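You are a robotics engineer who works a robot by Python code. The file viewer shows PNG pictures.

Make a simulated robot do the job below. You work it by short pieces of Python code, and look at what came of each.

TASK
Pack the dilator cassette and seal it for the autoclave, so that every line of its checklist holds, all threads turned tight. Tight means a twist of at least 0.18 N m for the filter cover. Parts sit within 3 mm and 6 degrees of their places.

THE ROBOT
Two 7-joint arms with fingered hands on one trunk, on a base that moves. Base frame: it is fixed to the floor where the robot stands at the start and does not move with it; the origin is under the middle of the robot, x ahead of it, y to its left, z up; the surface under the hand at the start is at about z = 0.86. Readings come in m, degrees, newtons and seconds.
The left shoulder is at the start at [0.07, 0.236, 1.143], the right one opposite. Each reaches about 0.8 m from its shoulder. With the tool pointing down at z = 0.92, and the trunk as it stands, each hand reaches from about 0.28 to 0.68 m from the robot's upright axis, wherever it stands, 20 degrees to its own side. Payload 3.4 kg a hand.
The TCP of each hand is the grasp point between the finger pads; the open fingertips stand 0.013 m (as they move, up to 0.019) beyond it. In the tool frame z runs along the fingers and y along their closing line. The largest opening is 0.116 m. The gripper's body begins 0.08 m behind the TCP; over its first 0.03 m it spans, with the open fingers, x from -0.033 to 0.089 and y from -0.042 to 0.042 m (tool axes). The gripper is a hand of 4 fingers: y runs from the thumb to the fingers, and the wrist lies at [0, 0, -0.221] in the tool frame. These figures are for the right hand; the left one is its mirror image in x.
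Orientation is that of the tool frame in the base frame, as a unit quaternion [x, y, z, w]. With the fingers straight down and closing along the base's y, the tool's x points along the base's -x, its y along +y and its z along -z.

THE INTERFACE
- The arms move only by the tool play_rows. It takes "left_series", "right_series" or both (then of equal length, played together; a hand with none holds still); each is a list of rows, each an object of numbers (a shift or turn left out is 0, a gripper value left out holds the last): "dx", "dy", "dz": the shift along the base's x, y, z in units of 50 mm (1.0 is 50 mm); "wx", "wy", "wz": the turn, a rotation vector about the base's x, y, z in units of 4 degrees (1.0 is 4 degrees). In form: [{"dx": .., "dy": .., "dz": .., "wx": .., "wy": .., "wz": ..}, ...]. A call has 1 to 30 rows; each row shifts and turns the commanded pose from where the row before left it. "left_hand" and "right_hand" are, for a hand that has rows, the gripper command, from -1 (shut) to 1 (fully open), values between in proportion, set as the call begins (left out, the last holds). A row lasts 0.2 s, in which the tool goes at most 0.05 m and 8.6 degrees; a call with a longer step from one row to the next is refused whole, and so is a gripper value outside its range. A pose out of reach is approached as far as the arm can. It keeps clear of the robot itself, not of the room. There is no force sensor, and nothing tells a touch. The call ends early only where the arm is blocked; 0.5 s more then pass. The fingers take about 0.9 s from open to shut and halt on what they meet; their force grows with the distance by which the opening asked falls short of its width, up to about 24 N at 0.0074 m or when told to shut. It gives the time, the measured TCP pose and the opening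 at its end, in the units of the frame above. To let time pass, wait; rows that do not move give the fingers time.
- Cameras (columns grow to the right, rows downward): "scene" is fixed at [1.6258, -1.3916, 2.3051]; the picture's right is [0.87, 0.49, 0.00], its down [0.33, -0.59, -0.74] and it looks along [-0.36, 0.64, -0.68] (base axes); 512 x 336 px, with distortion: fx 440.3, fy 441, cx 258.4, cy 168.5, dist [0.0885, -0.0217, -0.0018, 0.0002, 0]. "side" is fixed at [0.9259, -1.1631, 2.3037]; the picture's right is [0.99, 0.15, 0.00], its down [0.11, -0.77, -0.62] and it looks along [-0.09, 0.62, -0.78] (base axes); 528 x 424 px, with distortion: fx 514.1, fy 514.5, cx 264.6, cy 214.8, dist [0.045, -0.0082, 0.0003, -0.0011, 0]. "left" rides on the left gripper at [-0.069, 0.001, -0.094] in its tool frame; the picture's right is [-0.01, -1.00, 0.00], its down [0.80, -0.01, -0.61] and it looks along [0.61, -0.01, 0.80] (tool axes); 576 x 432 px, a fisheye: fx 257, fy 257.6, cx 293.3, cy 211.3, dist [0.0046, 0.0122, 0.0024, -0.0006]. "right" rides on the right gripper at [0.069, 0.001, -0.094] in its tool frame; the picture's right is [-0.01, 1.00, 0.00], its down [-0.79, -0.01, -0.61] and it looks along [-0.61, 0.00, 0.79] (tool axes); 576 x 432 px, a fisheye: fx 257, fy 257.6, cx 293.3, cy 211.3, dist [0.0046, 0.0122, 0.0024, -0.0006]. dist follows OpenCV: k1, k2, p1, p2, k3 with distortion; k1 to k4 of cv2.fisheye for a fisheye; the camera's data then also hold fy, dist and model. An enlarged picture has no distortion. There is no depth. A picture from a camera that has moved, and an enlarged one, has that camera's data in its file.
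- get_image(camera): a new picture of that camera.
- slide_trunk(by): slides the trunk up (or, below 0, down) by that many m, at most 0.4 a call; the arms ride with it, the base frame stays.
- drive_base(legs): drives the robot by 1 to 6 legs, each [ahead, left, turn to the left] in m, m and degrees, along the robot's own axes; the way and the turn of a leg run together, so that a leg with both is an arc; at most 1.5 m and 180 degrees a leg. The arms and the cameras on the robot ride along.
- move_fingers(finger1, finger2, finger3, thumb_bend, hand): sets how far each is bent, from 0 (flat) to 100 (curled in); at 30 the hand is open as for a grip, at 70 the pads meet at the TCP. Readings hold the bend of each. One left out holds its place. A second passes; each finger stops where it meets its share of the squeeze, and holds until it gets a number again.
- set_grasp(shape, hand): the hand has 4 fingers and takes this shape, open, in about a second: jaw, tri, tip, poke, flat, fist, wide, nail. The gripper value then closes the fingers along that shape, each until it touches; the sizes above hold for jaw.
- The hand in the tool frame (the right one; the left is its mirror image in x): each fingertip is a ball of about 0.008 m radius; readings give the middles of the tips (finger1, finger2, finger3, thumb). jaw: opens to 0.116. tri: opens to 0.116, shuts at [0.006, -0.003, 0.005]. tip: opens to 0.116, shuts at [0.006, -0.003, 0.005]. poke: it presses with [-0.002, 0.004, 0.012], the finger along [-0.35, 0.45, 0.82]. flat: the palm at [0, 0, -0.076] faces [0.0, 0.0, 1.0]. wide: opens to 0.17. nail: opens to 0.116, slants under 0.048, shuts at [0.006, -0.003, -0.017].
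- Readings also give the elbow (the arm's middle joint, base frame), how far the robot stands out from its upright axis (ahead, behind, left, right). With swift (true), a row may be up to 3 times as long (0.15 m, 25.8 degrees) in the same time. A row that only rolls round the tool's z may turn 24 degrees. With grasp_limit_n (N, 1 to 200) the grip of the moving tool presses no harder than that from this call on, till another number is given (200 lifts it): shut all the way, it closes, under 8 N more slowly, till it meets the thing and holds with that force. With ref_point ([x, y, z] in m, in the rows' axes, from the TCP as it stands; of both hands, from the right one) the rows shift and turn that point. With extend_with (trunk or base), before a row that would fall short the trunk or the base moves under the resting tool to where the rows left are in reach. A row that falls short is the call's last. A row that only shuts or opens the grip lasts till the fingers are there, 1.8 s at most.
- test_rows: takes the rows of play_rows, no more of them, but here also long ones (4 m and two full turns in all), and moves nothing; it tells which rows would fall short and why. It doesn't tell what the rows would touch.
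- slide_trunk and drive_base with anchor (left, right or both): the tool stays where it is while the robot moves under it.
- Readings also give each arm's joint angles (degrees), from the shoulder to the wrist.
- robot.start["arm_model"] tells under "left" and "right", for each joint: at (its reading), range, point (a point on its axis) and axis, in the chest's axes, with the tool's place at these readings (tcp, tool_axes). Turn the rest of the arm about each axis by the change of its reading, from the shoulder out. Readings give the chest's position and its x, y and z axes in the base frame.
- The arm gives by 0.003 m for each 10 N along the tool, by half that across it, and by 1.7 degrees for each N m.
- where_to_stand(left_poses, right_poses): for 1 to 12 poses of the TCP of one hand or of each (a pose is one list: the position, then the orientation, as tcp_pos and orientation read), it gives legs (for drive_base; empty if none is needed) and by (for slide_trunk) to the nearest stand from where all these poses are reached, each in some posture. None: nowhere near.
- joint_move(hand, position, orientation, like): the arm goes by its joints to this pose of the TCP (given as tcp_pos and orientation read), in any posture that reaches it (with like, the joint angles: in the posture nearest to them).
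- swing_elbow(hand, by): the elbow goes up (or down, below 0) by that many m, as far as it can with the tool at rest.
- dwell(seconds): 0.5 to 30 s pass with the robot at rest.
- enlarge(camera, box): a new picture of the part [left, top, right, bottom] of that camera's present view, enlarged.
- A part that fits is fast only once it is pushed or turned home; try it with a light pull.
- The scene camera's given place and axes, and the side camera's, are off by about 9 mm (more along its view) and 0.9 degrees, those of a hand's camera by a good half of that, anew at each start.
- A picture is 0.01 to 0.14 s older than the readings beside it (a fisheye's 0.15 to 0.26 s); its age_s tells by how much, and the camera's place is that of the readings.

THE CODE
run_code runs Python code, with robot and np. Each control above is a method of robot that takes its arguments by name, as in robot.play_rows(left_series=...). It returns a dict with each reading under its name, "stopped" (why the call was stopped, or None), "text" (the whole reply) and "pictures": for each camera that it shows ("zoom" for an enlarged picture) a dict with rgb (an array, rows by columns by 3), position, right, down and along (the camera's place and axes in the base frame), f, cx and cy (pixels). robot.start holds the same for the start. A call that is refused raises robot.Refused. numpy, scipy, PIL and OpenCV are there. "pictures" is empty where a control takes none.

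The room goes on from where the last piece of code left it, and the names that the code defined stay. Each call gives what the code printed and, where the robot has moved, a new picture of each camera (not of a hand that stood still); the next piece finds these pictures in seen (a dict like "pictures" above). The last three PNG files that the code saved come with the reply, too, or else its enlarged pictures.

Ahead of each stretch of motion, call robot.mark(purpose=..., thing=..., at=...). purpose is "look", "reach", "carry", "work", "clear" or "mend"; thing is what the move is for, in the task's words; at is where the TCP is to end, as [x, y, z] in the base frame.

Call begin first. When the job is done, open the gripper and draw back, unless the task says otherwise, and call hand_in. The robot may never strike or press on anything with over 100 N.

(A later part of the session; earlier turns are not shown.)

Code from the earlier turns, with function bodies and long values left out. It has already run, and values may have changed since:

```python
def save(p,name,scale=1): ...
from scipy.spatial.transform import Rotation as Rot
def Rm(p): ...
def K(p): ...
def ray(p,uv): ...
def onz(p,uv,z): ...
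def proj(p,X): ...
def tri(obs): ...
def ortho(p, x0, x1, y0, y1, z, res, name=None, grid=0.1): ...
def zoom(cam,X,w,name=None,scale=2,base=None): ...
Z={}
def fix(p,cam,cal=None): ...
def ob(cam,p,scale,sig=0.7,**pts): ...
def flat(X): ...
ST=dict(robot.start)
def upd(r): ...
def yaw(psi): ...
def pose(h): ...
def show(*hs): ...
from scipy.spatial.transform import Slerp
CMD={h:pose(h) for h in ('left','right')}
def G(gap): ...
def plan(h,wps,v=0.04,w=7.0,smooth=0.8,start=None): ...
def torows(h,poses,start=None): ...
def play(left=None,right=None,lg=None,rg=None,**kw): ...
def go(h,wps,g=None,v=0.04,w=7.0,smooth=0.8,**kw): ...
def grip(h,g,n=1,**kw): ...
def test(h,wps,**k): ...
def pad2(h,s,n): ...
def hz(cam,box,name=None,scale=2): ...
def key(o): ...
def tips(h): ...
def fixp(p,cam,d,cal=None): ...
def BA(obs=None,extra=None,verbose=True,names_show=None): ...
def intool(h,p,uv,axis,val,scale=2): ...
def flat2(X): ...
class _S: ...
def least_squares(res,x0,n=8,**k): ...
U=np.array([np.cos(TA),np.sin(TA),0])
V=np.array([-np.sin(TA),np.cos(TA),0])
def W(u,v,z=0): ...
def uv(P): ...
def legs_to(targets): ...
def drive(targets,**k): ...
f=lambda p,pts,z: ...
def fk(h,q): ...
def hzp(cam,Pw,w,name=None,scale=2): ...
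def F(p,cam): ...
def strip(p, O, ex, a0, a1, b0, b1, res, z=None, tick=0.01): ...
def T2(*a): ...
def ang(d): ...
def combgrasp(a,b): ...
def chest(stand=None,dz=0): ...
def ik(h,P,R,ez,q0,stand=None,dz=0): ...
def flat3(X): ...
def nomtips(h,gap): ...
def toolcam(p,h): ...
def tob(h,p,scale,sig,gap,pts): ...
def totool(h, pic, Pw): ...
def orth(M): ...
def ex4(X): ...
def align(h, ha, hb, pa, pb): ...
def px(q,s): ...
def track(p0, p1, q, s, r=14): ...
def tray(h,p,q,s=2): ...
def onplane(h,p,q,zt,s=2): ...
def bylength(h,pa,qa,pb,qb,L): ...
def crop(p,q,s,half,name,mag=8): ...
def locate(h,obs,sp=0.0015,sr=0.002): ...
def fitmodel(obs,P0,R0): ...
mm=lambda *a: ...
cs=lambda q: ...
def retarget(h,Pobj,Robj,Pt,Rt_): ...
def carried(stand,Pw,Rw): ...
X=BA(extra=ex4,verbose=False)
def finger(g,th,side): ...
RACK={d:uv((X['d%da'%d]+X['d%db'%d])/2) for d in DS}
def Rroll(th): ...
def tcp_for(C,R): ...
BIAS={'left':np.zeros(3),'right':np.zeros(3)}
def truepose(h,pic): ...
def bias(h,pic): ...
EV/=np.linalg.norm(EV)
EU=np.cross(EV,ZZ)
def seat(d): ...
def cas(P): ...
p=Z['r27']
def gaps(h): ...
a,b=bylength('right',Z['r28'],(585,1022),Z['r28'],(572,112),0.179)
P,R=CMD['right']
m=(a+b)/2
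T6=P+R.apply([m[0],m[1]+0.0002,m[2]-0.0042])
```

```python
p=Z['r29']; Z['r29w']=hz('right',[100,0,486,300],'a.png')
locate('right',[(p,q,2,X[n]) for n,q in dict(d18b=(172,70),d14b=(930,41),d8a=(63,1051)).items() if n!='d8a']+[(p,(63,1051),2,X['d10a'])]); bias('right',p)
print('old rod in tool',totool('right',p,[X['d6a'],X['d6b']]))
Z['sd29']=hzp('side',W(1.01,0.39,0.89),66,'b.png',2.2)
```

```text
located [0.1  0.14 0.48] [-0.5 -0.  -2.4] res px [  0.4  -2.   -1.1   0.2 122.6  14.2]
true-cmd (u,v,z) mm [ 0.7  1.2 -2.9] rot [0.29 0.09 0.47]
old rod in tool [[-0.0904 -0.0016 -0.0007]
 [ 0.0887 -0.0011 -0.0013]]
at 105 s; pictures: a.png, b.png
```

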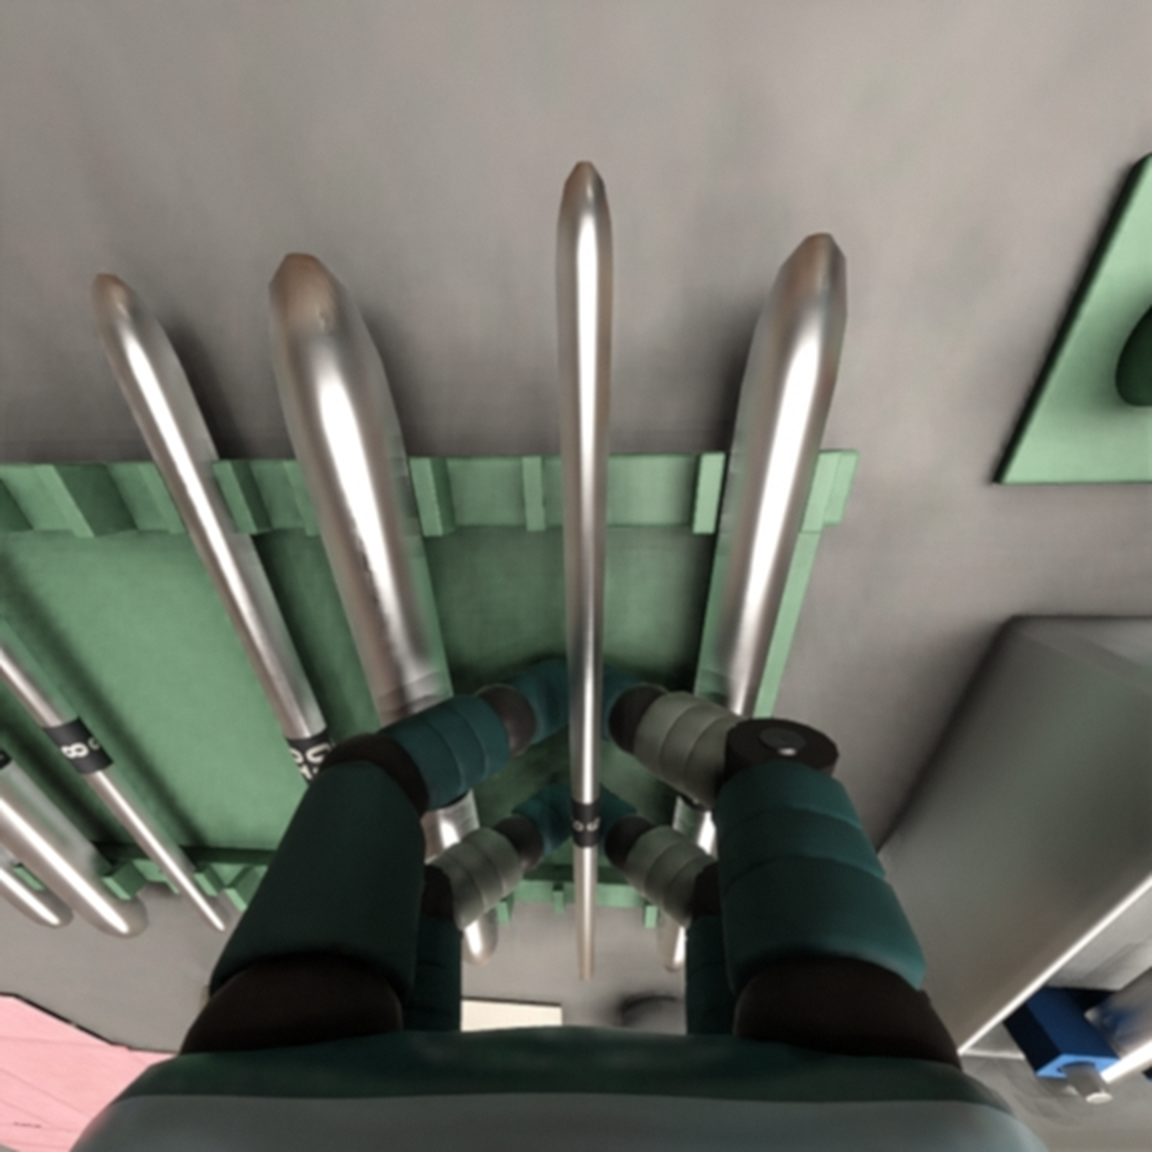

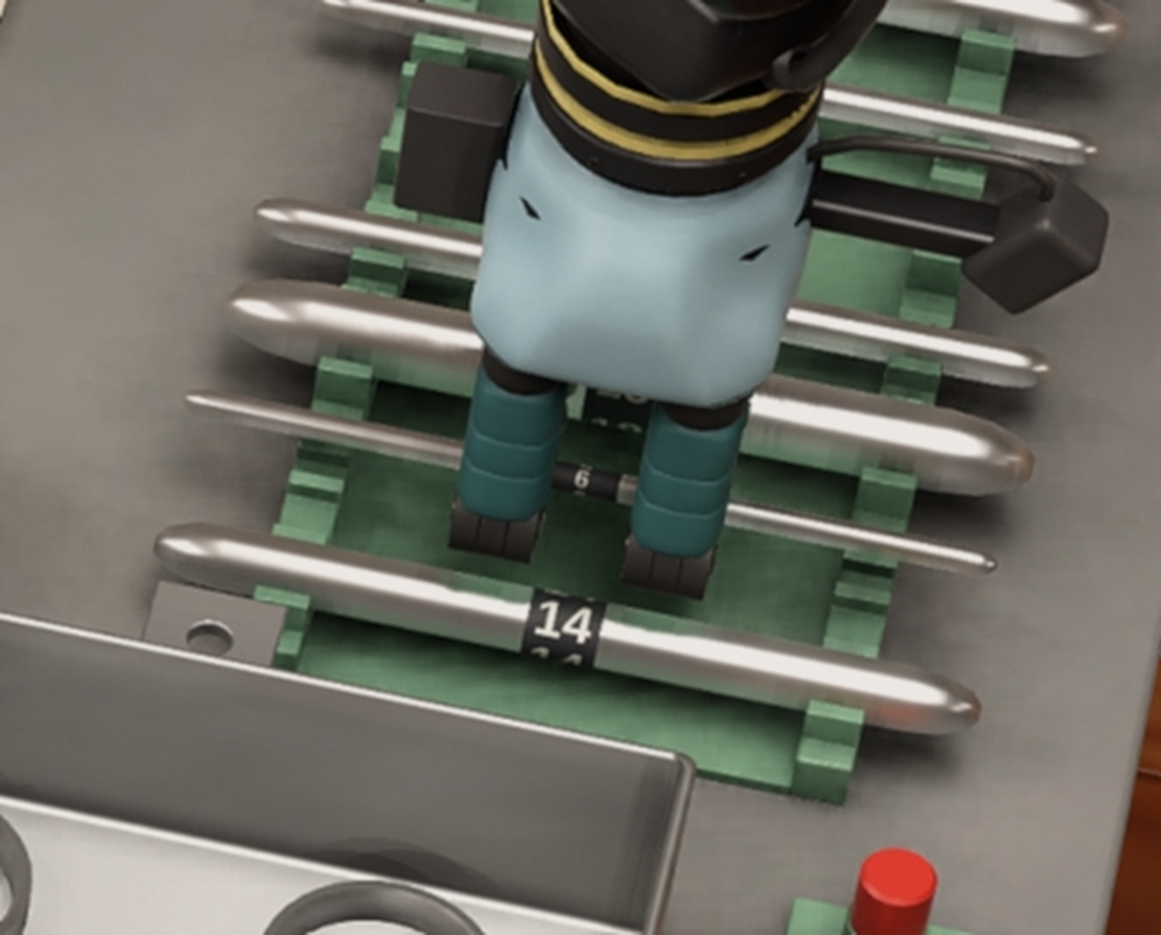

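```python
pw=Z['r29w']
locate('right',[(p,(172,70),2,X['d18b']),(p,(930,41),2,X['d14b']),(pw,(105,273),2,X['d10b']),(pw,(298,254),2,X['d18b']),(pw,(822,234),2,X['d14b']),(pw,(1099,1098),2,X['p1b'])],sp=0.002); bias('right',p)
print('old rod in tool',totool('right',p,[X['d6a'],X['d6b']]))
a=tri([(F(pw,'right'),px((585,979),2)),(F(Z['sd29'],'side'),px((185,399),2.2))]); b=tri([(F(pw,'right'),px((584,161),2)),(F(Z['sd29'],'side'),px((998,566),2.2))])
print(uv(a[0]),a[1],uv(b[0]),b[1]); print('now in tool',totool('right',p,[a[0],b[0]]))
print(CMD['right'][0],ST['right_tcp_pos'])
```

```text
located [-0.09  0.59  0.13] [ 0.3  0.6 -2. ] res px [ 2.2  0.3 -0.5 -0.5 -6.6 -0.2  1.6  0.3 -1.1 -0.2  0.5  1.5]
true-cmd (u,v,z) mm [ 0.7  1.9 -2. ] rot [0.04 0.5  0.12]
old rod in tool [[-0.0904 -0.0003  0.0007]
 [ 0.0887 -0.0009 -0.0011]]
[0.9198 0.3906 0.8869] [0.0020136749333121663, 0.0020136749333121225] [1.0996 0.3878 0.8943] [0.0030343728575492183, 0.003034372857548651]
now in tool [[-0.0916  0.0005 -0.0103]
 [ 0.0881  0.003  -0.0195]]
[1.0543 0.2493 0.8779] [1.0549, 0.2502, 0.8775]
at 105 s; pictures: none, as the robot has not moved
```

```python
P,R=CMD['right']
robot.mark(purpose='mend',thing='dilator 6',at=[float(x) for x in P+[0,0,0.003]])
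grip('right',G(0.0113)); gaps('right')
go('right',[(P+[0,0,0.003],None,0.003)],smooth=0.3)
A=hz('right',[143,0,443,300])
import time; time.sleep(0.6)
B=hz('right',[143,0,443,300],'a.png'); Z['r30']=B
print(A['age_s'],B['age_s'],A['position'],B['position'],track(A,B,(172,80),2),track(A,B,(930,55),2))
gaps('right')
```

```text
right at [1.0554 0.2497 0.8791] err mm [1.1 0.4 1.2] deg [ 0.24 -0.09 -0.01] gap 0.0118
gaps 9.4 9.4 mid -0.6 -0.3 z [4.3 4.4 4.3 4.4] [67.0, 68.0, 67.0, 66.0]
  right at [1.0556 0.251  0.8811] err mm [1.3 1.7 0.2] deg [ 0.12 -0.2   0.1 ] gap 0.0104
0.211 0.211 [1.1227 0.2351 0.9757] [1.1227 0.2351 0.9757] (array([0.0341, 0.0267], dtype=float32), 0.9968336820602417) (array([-0.0371,  0.0002], dtype=float32), 0.999445378780365)
gaps 13.4 13.8 mid 0.2 0.2 z [5.3 4.6 5.4 4.6] [65.0, 65.0, 65.0, 66.0]
at 107 s; pictures: scene, right, side, a.png
```

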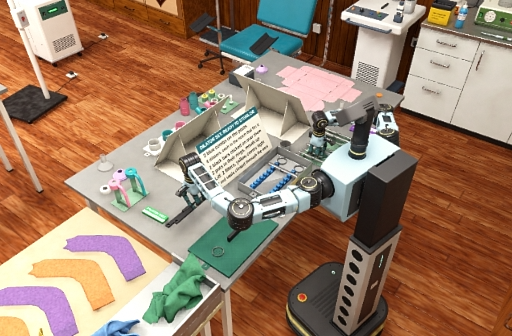

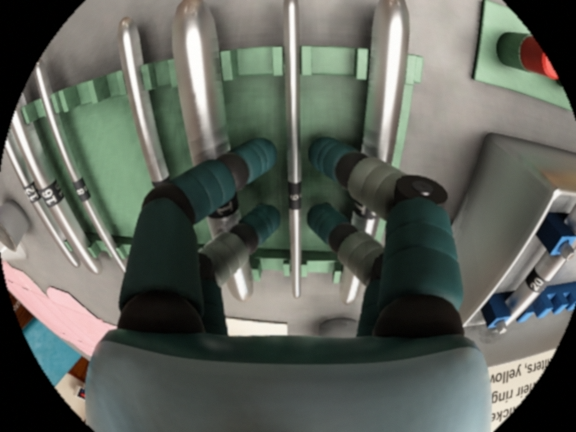

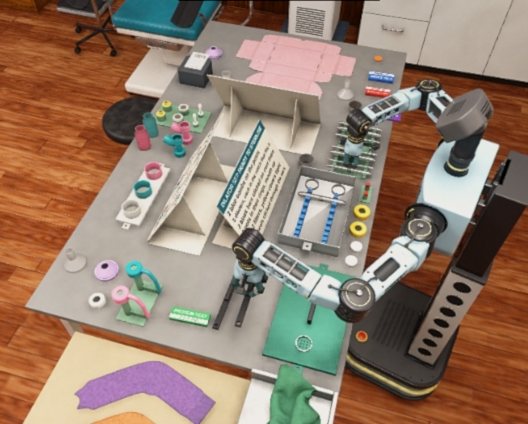

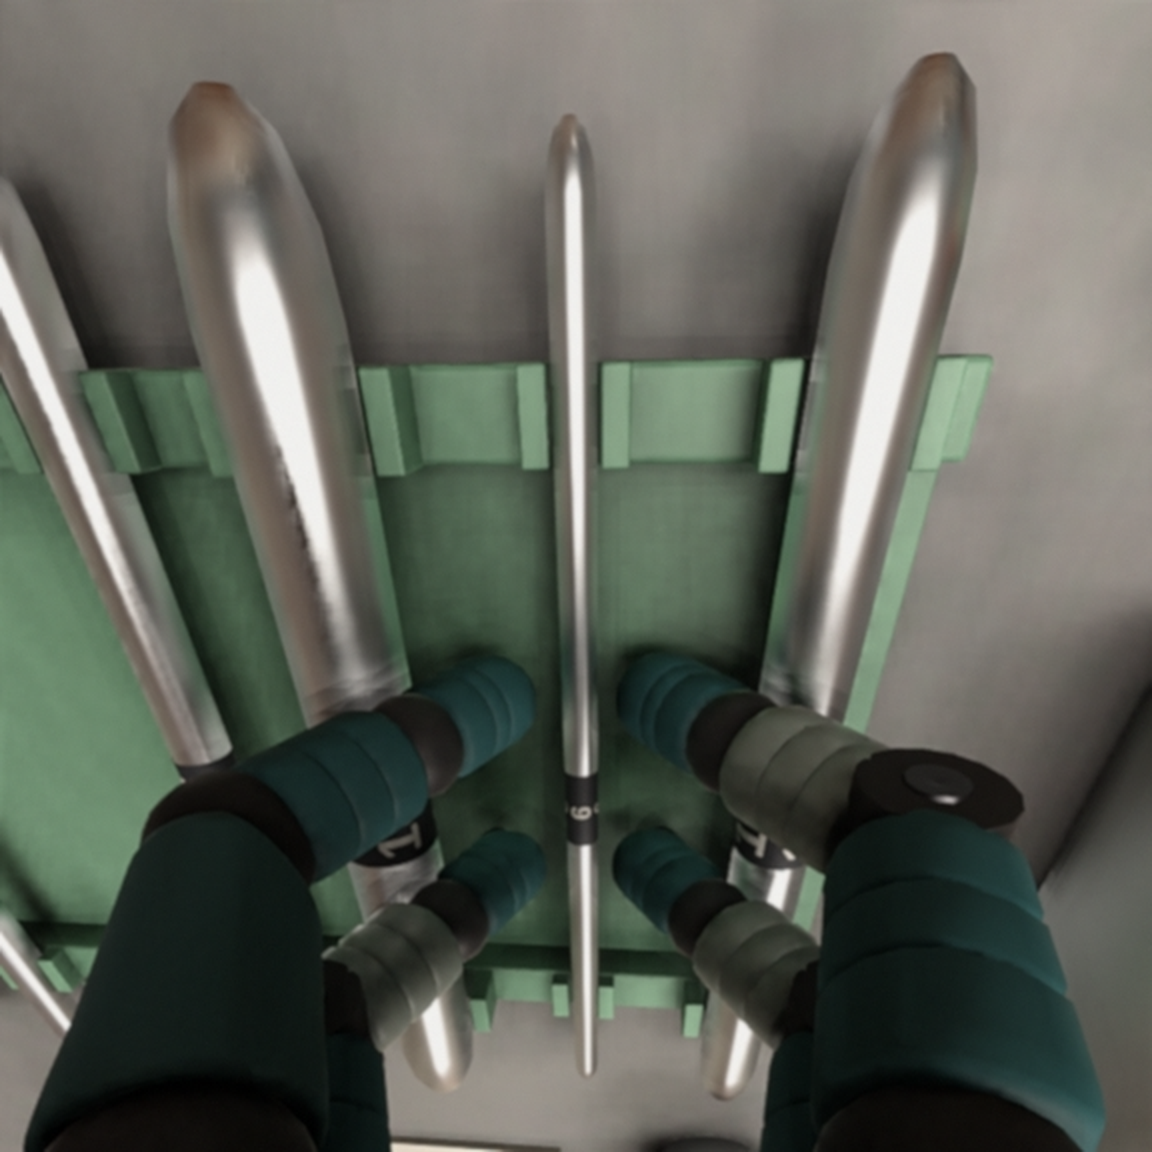

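```python
p=Z['r30']
a,b=bylength('right',p,(587,1078),p,(570,115),0.179); print(a,b)
locate('right',[(p,(208,83),2,X['d18b']),(p,(941,53),2,X['d14b']),(p,(724,1100),2,X['d14a']),(p,(445,1092),2,X['d18a'])],sp=0.002); bias('right',p)
print('old rod in tool',totool('right',p,[X['d6a'],X['d6b']]))
# fingertip balls: centre from their outline, at x = +-19 mm
print(ST['right_fingertips'])
Z['r30b']=hz('right',[243,125,343,245],'a.png')
```

```text
[-0.0923  0.0016  0.0046] [0.0866 0.0005 0.0046]
located [0.02 0.41 0.2 ] [ 0.9  0.6 -3.9] res px [ 0.7 -0.8 -2.1  0.   0.4  3.6  2.2  0.3]
true-cmd (u,v,z) mm [ 0.8  3.6 -2.4] rot [0.18 0.35 0.17]
old rod in tool [[-0.0906  0.0015  0.003 ]
 [ 0.0885  0.001   0.0016]]
[[0.0191, 0.0149, 0.0053], [-0.0199, 0.0151, 0.0046], [-0.0192, -0.0147, 0.0054], [0.0188, -0.0145, 0.0046]]
at 107 s; pictures: a.png
```

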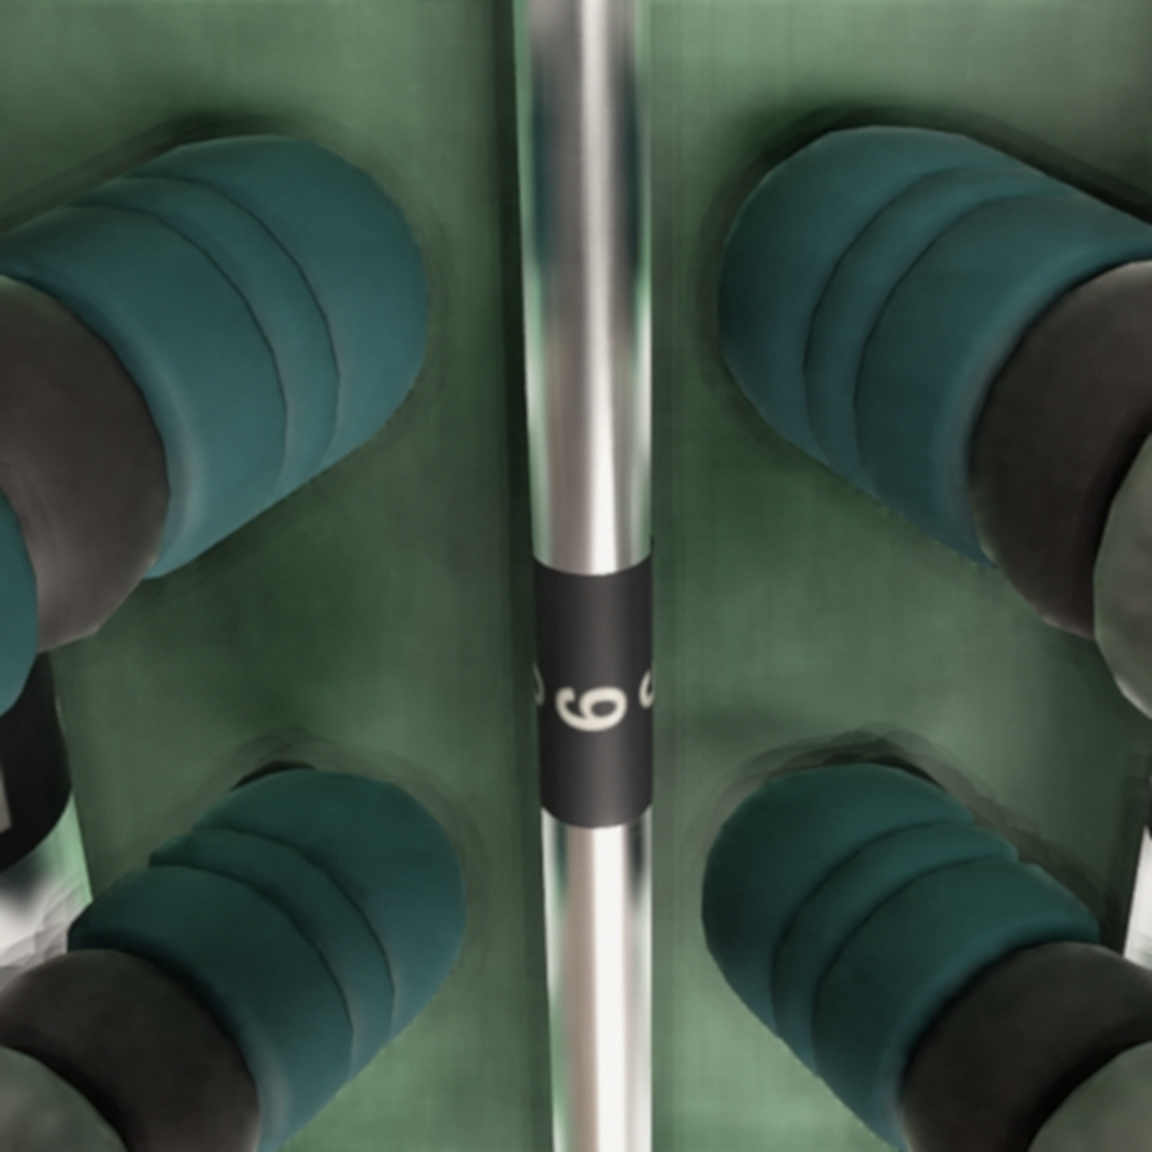

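```python
robot.mark(purpose='reach',thing='dilator 6',at=[float(x) for x in CMD['right'][0]])
grip('right',-1,grasp_limit_n=6); gaps('right')
Z['r31']=hz('right',[143,0,443,300],'a.png')
```

```text
right at [1.0546 0.2491 0.8804] err mm [ 0.3 -0.2 -0.5] deg [ 0.24 -0.09  0.11] gap 0.0019
gaps 2.7 2.1 mid 0.2 -0.1 z [5.1 4.8 5.2 5.5] [69.0, 69.0, 69.0, 69.0]
at 108 s; pictures: scene, right, side, a.png
```

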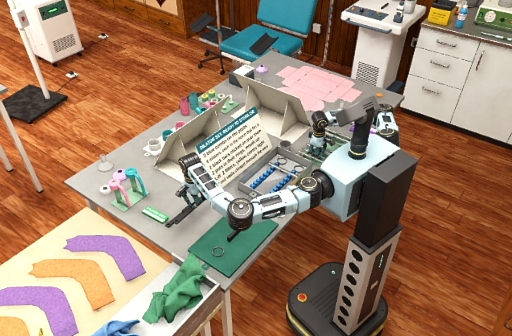

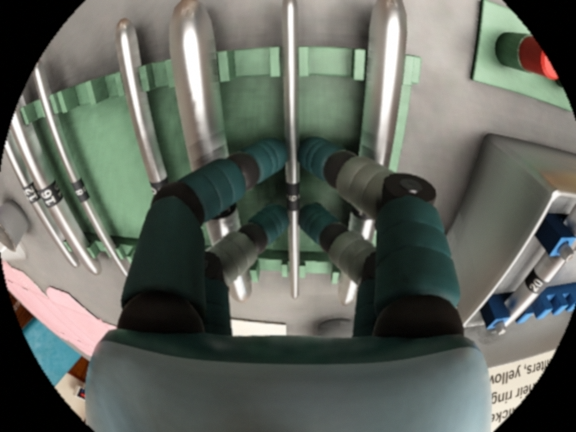

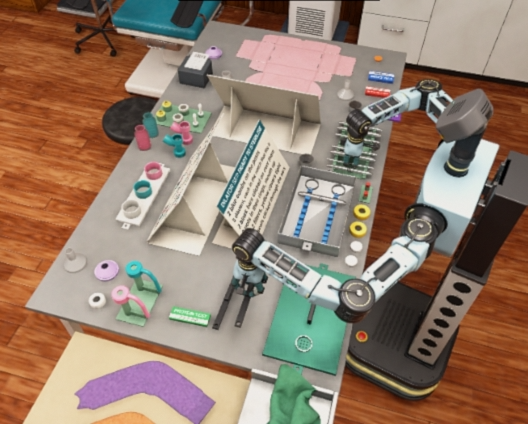

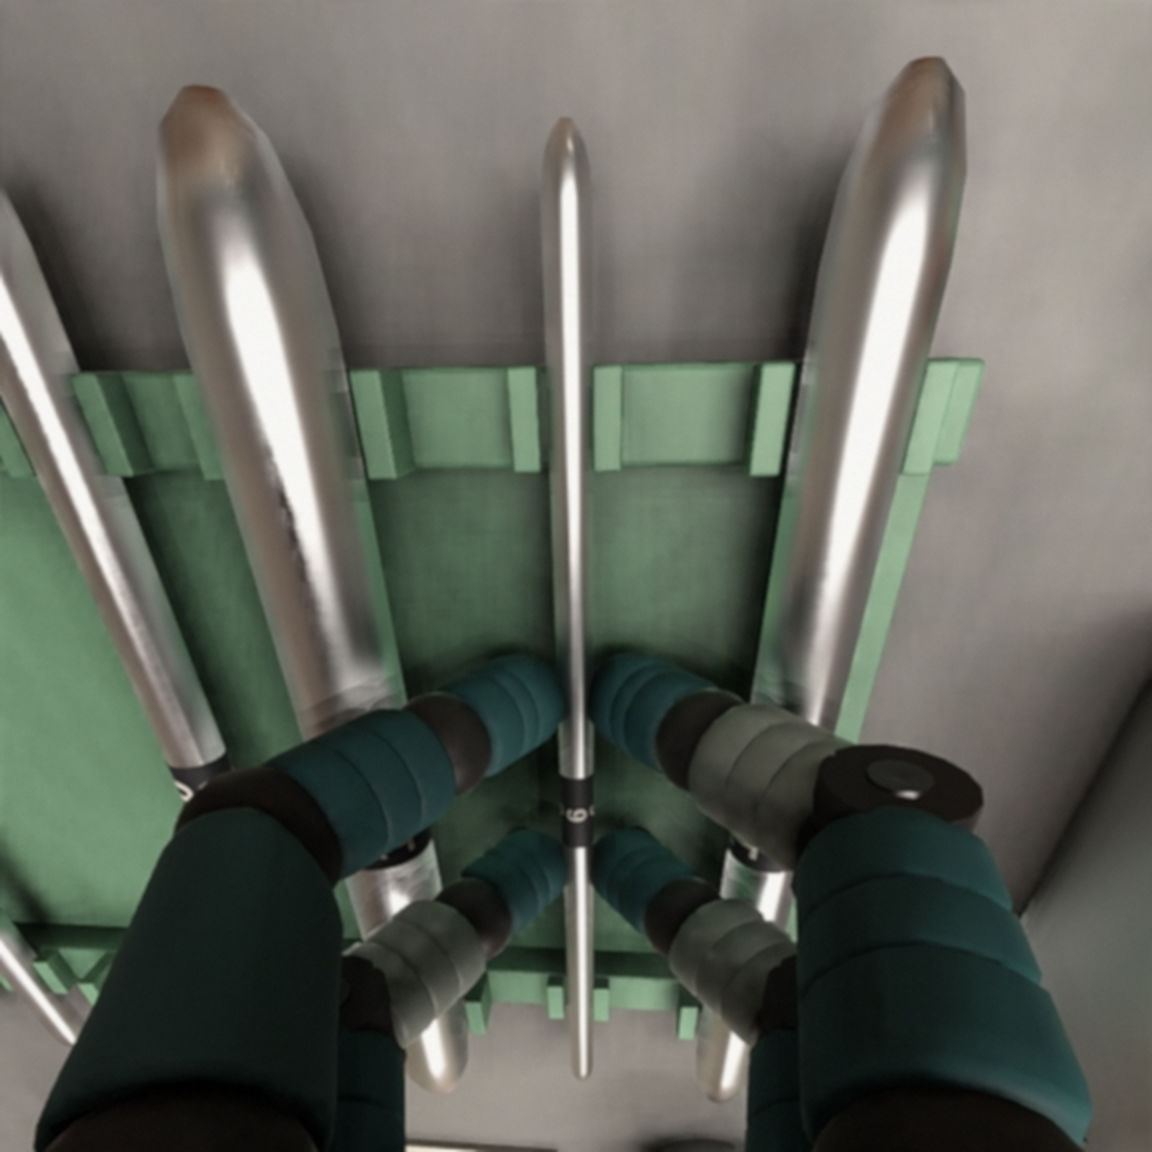

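```python
def carry(d,off,th=30,hover=0.014):
    """off: the rod's middle in the tool frame"""
    P,R=CMD['right']; Rp=Rot.from_euler('z',ang(EU)+7.8,degrees=True)*Rroll(th); T=seat(d)-Rp.apply(off)-BIAS['right']
    hz_=d/1000+0.0007+hover-0.010   # rod's underside (hover-10 mm) above the comb
    Rh=Slerp([0,1],Rot.concatenate([R,Rp]))(0.15)
    robot.mark(purpose='carry',thing='dilator %d'%d,at=[float(x) for x in T])
    top=0.955
    A=P.copy(); A[2]=top; A=A-V*0.04-U*0.008
    B=T+EV*0.04; B[2]=top
    wps=[(P+[0,0,0.03],None,0.025),(A,Rh),(B,Rp),(T+EV*0.008+[0,0,hz_+0.018],None,0.03),(T+[0,0,hz_],None,0.015)]
    return wps,T
P,R=CMD['right']
robot.mark(purpose='carry',thing='dilator 6',at=[float(x) for x in seat(6)])
go('right',[(P+[0,0,0.022],None,0.012)],smooth=0.6); gaps('right')
Z['r32']=hz('right',[143,0,443,300],'a.png')
s0=track(Z['r31'],Z['r32'],(577,812),2,12); print(s0)
BIAS['right']=V*0.0008
a,b=bylength('right',Z['r31'],(583,1079),Z['r31'],(566,117),0.179); off=(a+b)/2; print(a,b)
wps,T=carry(6,off); wps=wps[1:]
r=test('right',wps)
if np.abs(s0[0]).max()<3 and 'every row' in r['text']:
    go('right',wps); show('right'); gaps('right')
    Z['r33']=hz('right',[143,0,443,300],'b.png'); Z['sd33']=hzp('side',W(0.94,0.06,0.9),88,'c.png',2.2)
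```

```text
right at [1.0552 0.2494 0.9033] err mm [0.9 0.1 0.4] deg [ 0.24 -0.09  0.11] gap 0.0016
gaps 1.0 2.1 mid 1.0 -0.1 z [5.1 4.8 5.2 4.8] [69.0, 69.0, 70.0, 70.0]
(array([0.67  , 0.7485], dtype=float32), 0.7850708365440369)
[-0.0925  0.0005  0.0044] [0.0865 0.     0.0044]
every row is in reach
right fingertips at the last pose, as now bent (base frame): [[0.953, -0.143, 0.902], [0.915, -0.138, 0.902], [0.918, -0.122, 0.893], [0.955, -0.128, 0.893]]
  right at [ 0.9359 -0.1299  0.9018] err mm [ 0.9  0.4 -0.4] deg [ 0.03 -0.02  0.06] gap 0.0016
right [ 0.9359 -0.1299  0.9018] ypr [172.41   0.01  29.97] gap 0.0016 q [71.1, -1.2, -78.5, 80.9, -98.4, 70.7, 154.6] elbow [1.135, 0.2228, 1.0612]
base [1.3748, -0.0831, 159.6] chest [1.3689, -0.0836, 1.1455] t 112.6
gaps 1.5 2.1 mid 0.8 -0.1 z [5.1 4.8 5.2 3.6] [69.0, 69.0, 70.0, 70.0]
at 113 s; pictures: scene, right, side, a.png, b.png, c.png
```

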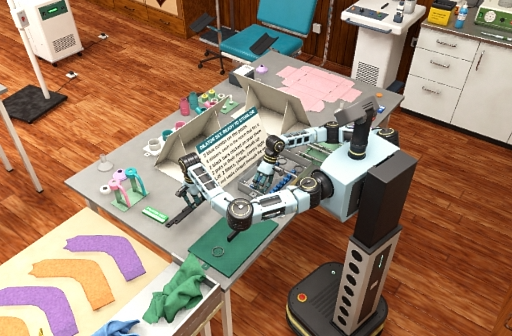

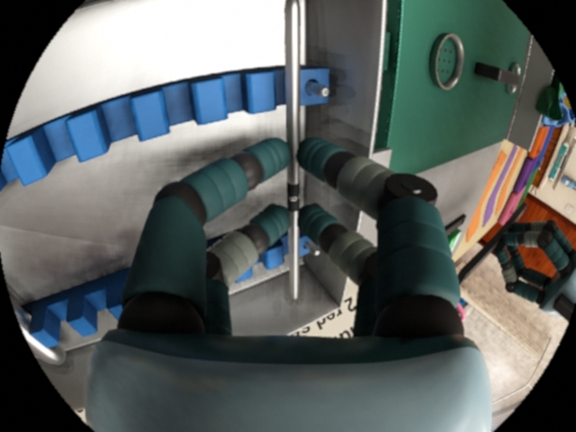

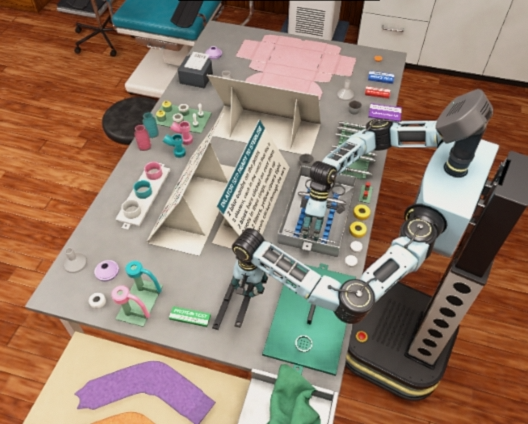

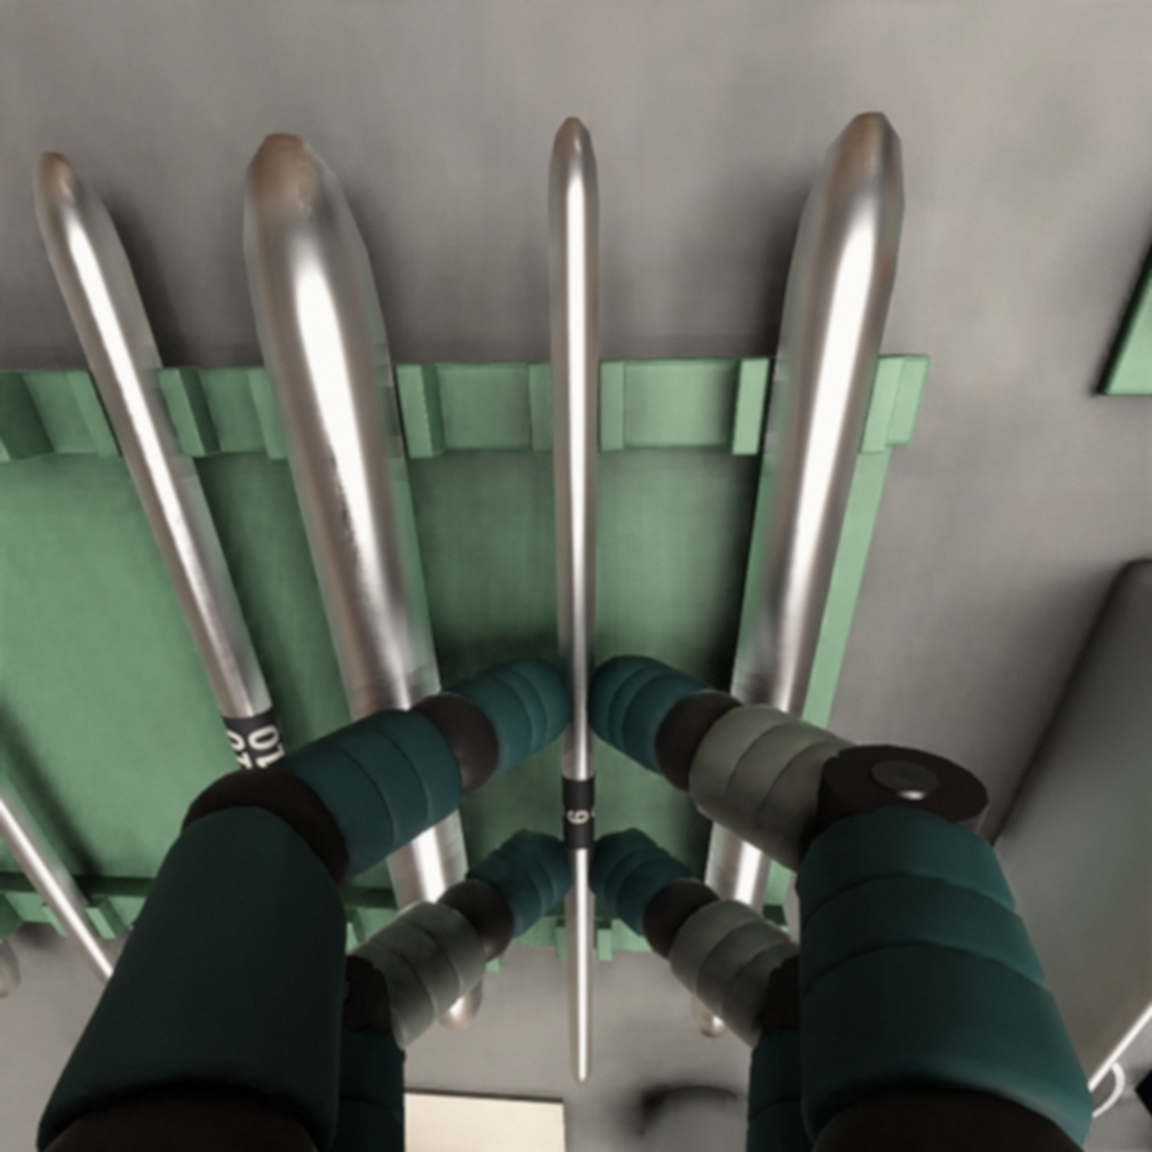

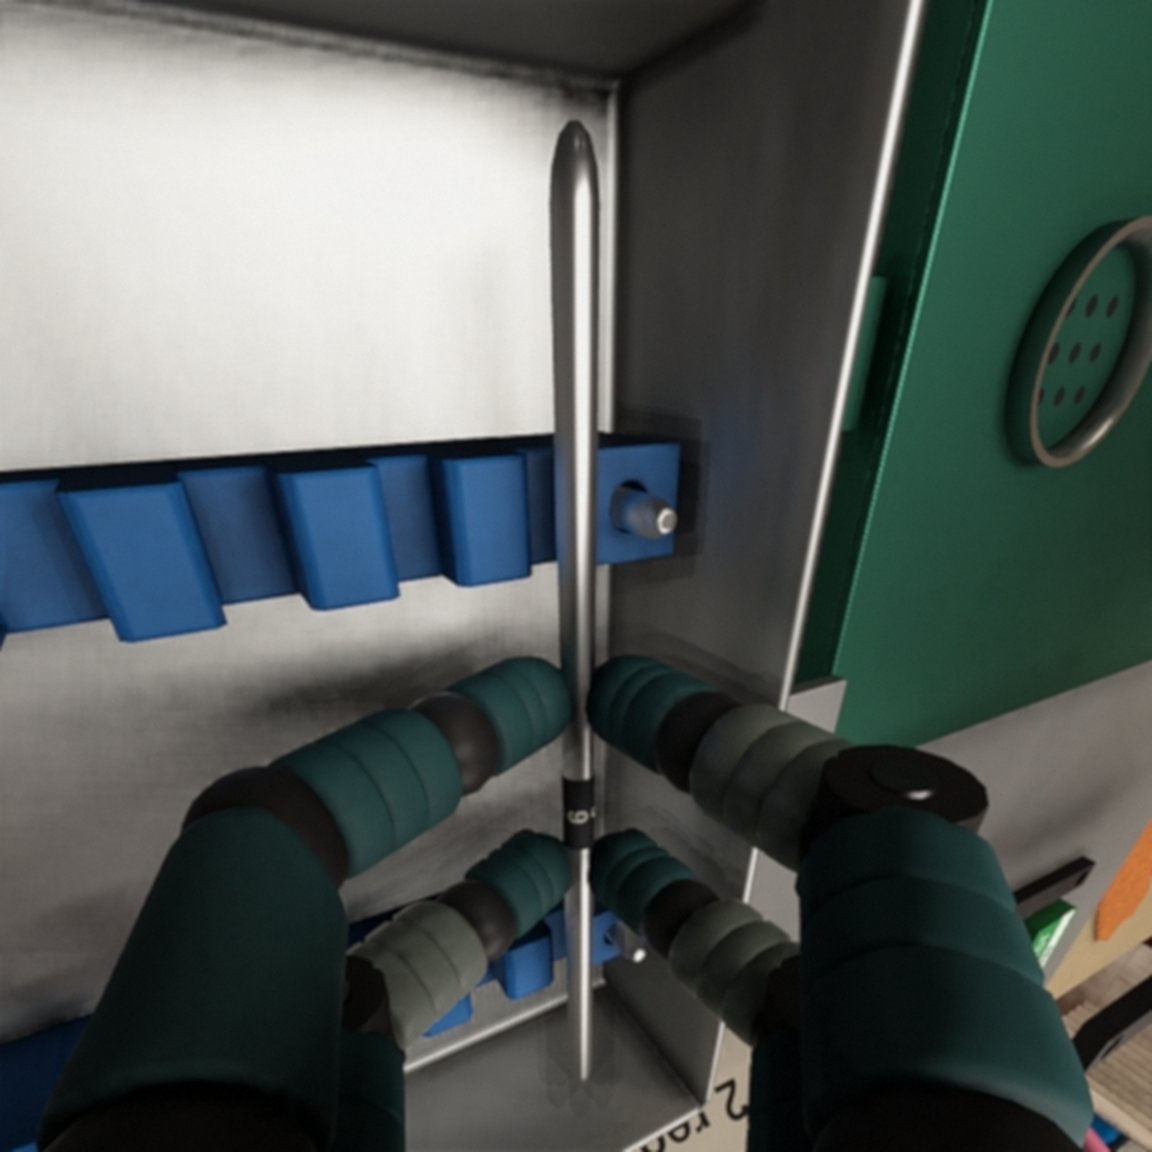

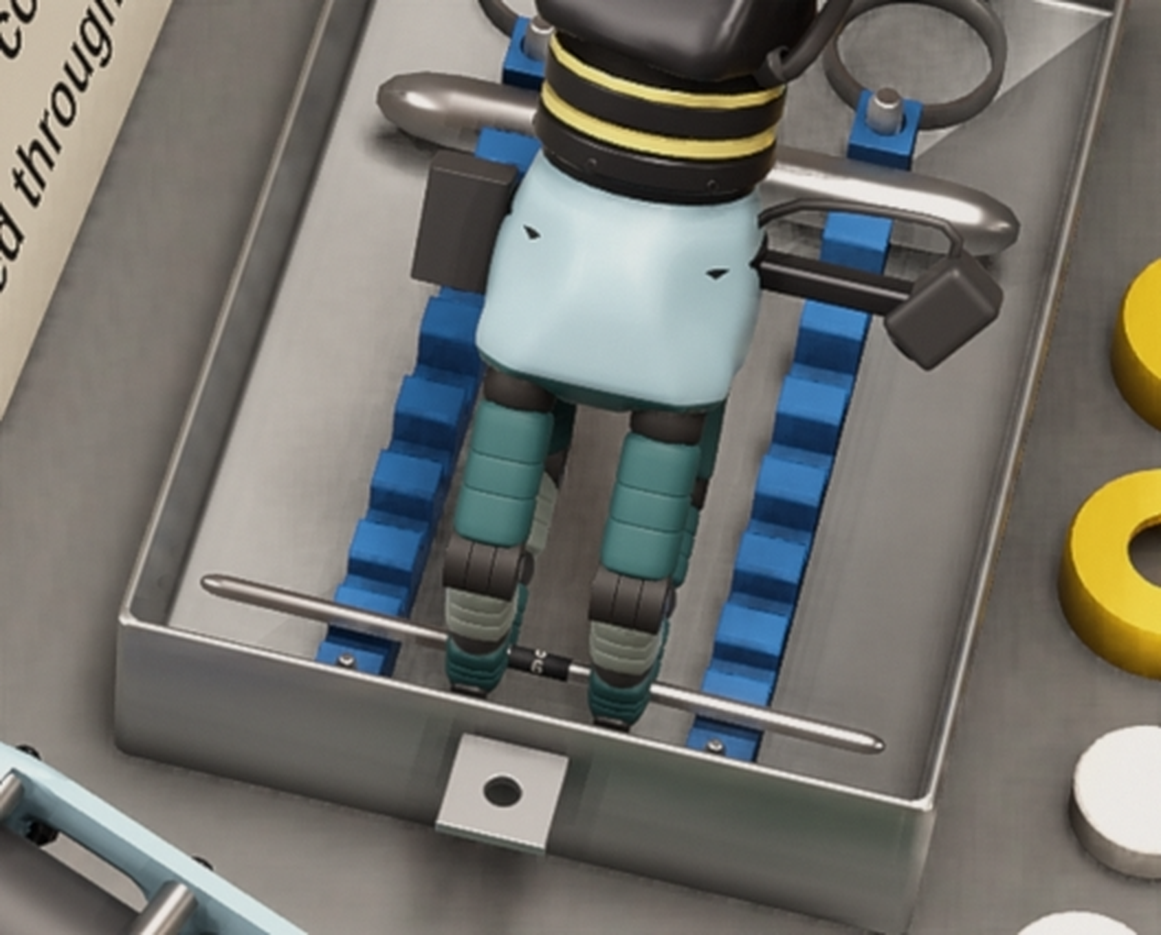

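```python
def pred(p,cam,s,*names): print({n:tuple(((proj(F(p,cam),X[n])[0]+.5)*s-.5).round(1)) for n in names})
p=Z['r33']; pred(Z['sd33'],'side',2.2,'p1a','p2a','earA','p2b')
locate('right',[(p,(666,521),2,X['p2a']),(p,(638,955),2,X['p1a']),(p,(1074,352),2,X['fB'])]); bias('right',p)
def rod(p,qa,qb,sdp=None,sa=None,sb=None):
    a,b=bylength('right',p,qa,p,qb,0.179); P,R=truepose('right',p); A,B=P+R.apply(a),P+R.apply(b); print('hand only',cas(A).round(1),cas(B).round(1),'tool',((a+b)*500).round(1))
    if sdp is not None:
        def res(x):
            A,B=x[:3],x[3:]; return np.r_[proj(F(p,'right'),A)[0]-px(qa,2),proj(F(p,'right'),B)[0]-px(qb,2),proj(F(sdp,'side'),A)[0]-px(sa,2.2),proj(F(sdp,'side'),B)[0]-px(sb,2.2),(np.linalg.norm(A-B)-0.179)/0.0003,(A[2]-B[2])/0.002]
        x=least_squares(res,np.r_[A,B]).x; A,B=x[:3],x[3:]; print('with side',cas(A).round(1),cas(B).round(1),res(x).round(1))
    return A,B
A,B=rod(p,(585,1081),(574,121),Z['sd33'],(200,581),(886,745)); print(cas(seat(6)))
```

```text
{'p1a': (np.float64(345.5), np.float64(657.7)), 'p2a': (np.float64(714.4), np.float64(744.1)), 'earA': (np.float64(502.0), np.float64(791.1)), 'p2b': (np.float64(886.1), np.float64(97.3))}
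located [-0.02  0.02  0.01] [0.2 1.2 1.6] res px [-0.2 -0.   0.1  0.2  0.2  0. ]
true-cmd (u,v,z) mm [-0.3  2.2  2.8] rot [ 0.08 -0.01 -0.06]
hand only [-90.2 -97.   10.5] [ 88.8 -97.   10.4] tool [-3.4  1.   4.1]
with side [-89.9 -97.3  10.1] [ 89.2 -98.1   8.5] [ 0.2 -1.1  0.1 -0.   0.4 -0.8 -0.8 -0.4  0.4  0.8]
[ -0.  -98.   -3.7]
at 113 s; pictures: none, as the robot has not moved
```

```python
def go2(h,wps,g=None,v=0.04,w=7.0,smooth=0.8,settle=1,**kw):
    s=plan(h,wps,v,w,smooth); s=s+[s[-1]]*settle
    return play(**{h:s,h[0]+'g':g},**kw)
def setdown(d,A,B,h=0.0004):
    P,R=CMD['right']; m=(A+B)/2; da=ang(EU)-ang(B-A); Rz=Rot.from_euler('z',da if abs(da)>0.25 else 0,degrees=True)
    S=seat(d)-EV*0.0003+[0,0,h]; T=S+Rz.apply(P-m); print('correction',(uv(T-P)*1000).round(1),round(da,2))
    M=T.copy(); M[2]=P[2]-0.003
    go2('right',[(M,Rz*R,0.006),(T,None,0.008)],smooth=0.5,settle=0)
    return T
PICKROLL={8:-10,10:12,12:10,14:0,16:0,18:0}
def topick(dprev,d,gopen,gnext):
    P,R=CMD['right']; robot.mark(purpose='clear',thing='dilator %d'%dprev,at=[float(x) for x in P-R.apply([0,0,0.04])])
    grip('right',G(gopen),grasp_limit_n=8); gaps('right')
    Rg=Rroll(PICKROLL[d]); T=tcp_for(W(*RACK[d]),Rg)-V*0.0007
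    robot.mark(purpose='reach',thing='dilator %d'%d,at=[float(x) for x in T])
    Q=P-R.apply([0,0,0.03]); Q2=Q+EV*0.035; Q2[2]=0.955
    Q3=T-V*0.03; Q3[2]=0.955
    wps=[(Q,None,0.015),(Q2,None,0.035),(Q3,Rg),(T-Rg.apply([0,0,0.04]),None,0.03),(T-Rg.apply([0,0,0.016]),None,0.02)]
    s=plan('right',wps); s=s+[s[-1]]
    if gnext is None or abs(gnext-gopen)<0.003: play(right=s)
    else:
        play(right=s[:5]); play(right=s[5:],rg=G(gnext))
    gaps('right')
T=setdown(6,A,B)
Z['r34']=hz('right',[143,0,443,300],'a.png')
```

```text
correction [  0.4  -0.6 -12.6] 0.25
  right at [ 0.9358 -0.1316  0.8923] err mm [ 0.5 -0.7  2.7] deg [ 0.04  0.12 -0.12] gap 0.0017
at 114 s; pictures: scene, right, side, a.png
```

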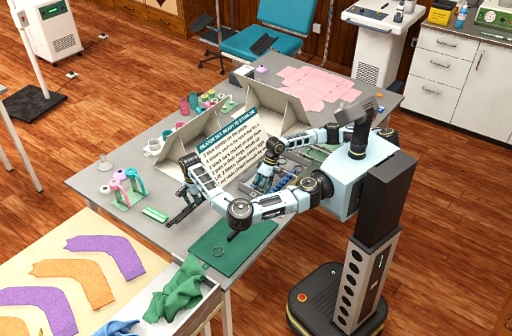

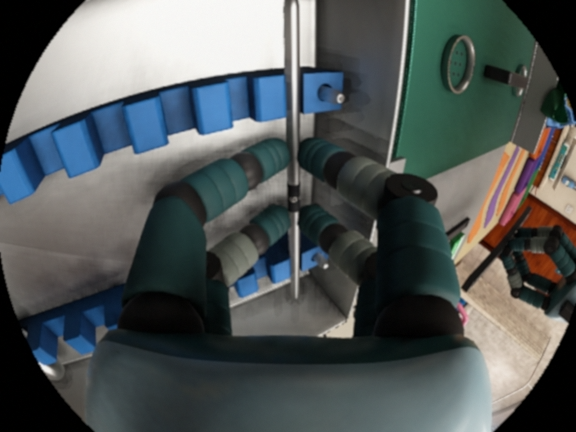

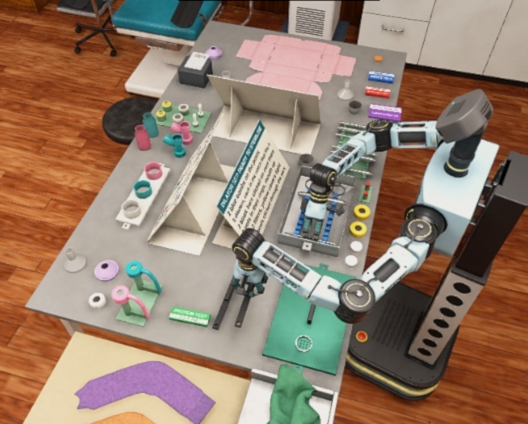

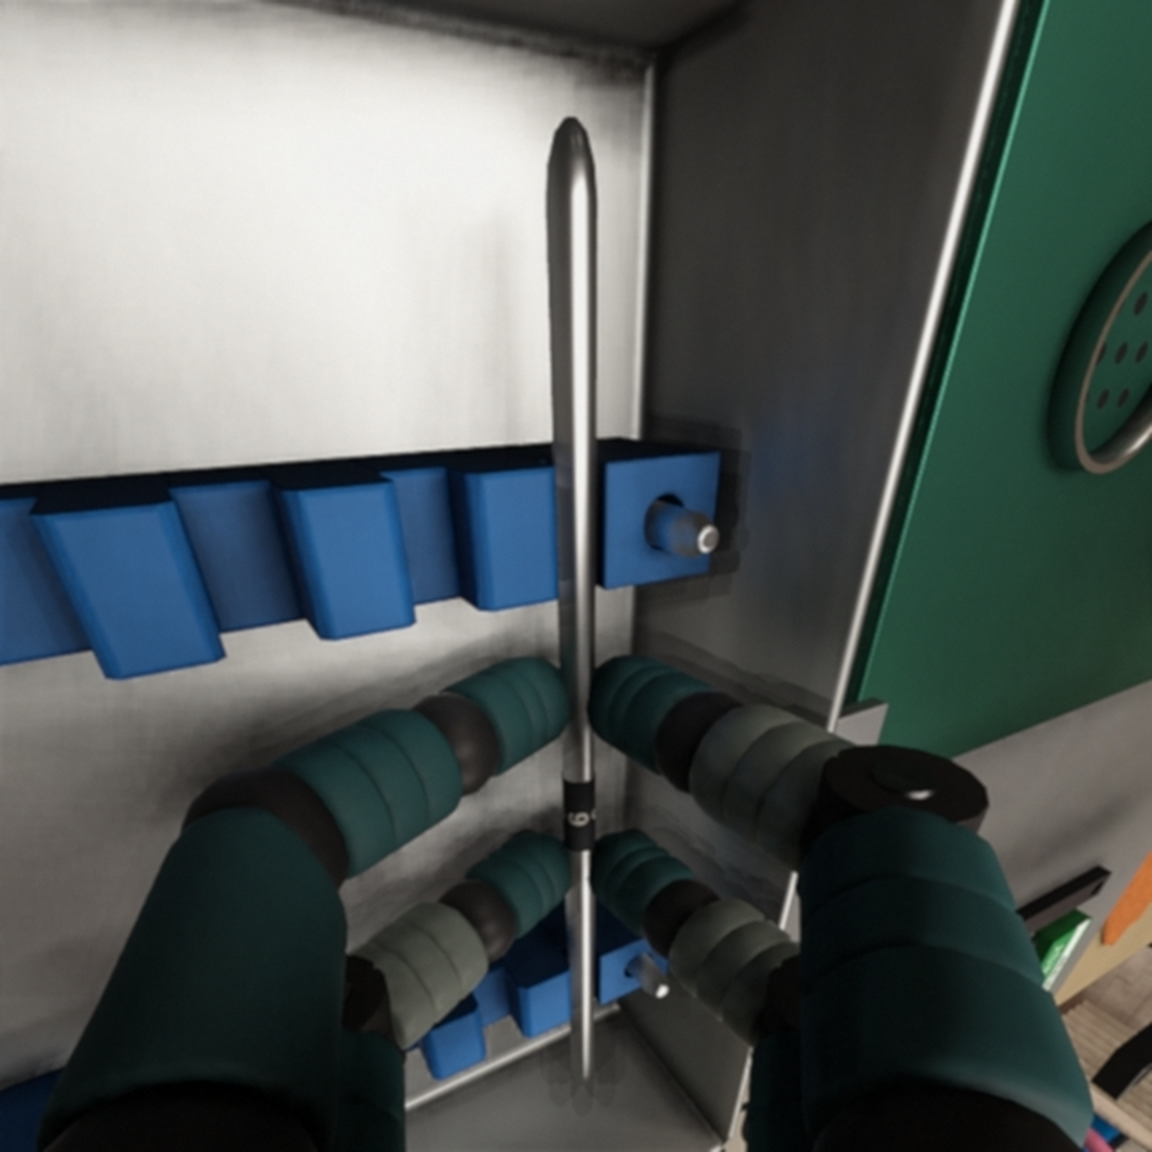

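```python
topick(6,8,0.0113,0.0150); show('right')
Z['r35']=hz('right',[143,0,443,300],'a.png'); Z['sd35']=hzp('side',W(0.94,0.12,0.9),100,'b.png',2.2)
```

```text
right at [ 0.9346 -0.1301  0.889 ] err mm [-0.7  0.8 -0.6] deg [ 0.14 -0.03 -0.2 ] gap 0.0109
gaps 11.0 10.0 mid 0.6 0.5 z [4.9 5.2 4.4 4.1] [66.0, 66.0, 67.0, 66.0]
  right at [ 0.9461 -0.067   0.9528] err mm [-0.1  1.   1.2] deg [-0.02  0.03  0.07] gap 0.0109
  right at [1.0747 0.3901 0.8981] err mm [1.5 0.7 0.4] deg [ 0.33 -0.28  0.18] gap 0.0144
gaps 14.5 14.6 mid 0.7 0.3 z [4.8 5.5 5.3 3.8] [65.0, 65.0, 65.0, 65.0]
right [1.0747 0.3901 0.8981] ypr [172.38   0.23 -10.36] gap 0.0144 q [72.7, 69.2, -75.2, 112.3, -105.1, 96.0, 118.9] elbow [1.365, 0.4367, 1.1149]
base [1.3748, -0.0831, 159.5] chest [1.3706, -0.0818, 1.143] t 120.5
at 120 s; pictures: scene, right, side, a.png, b.png
```

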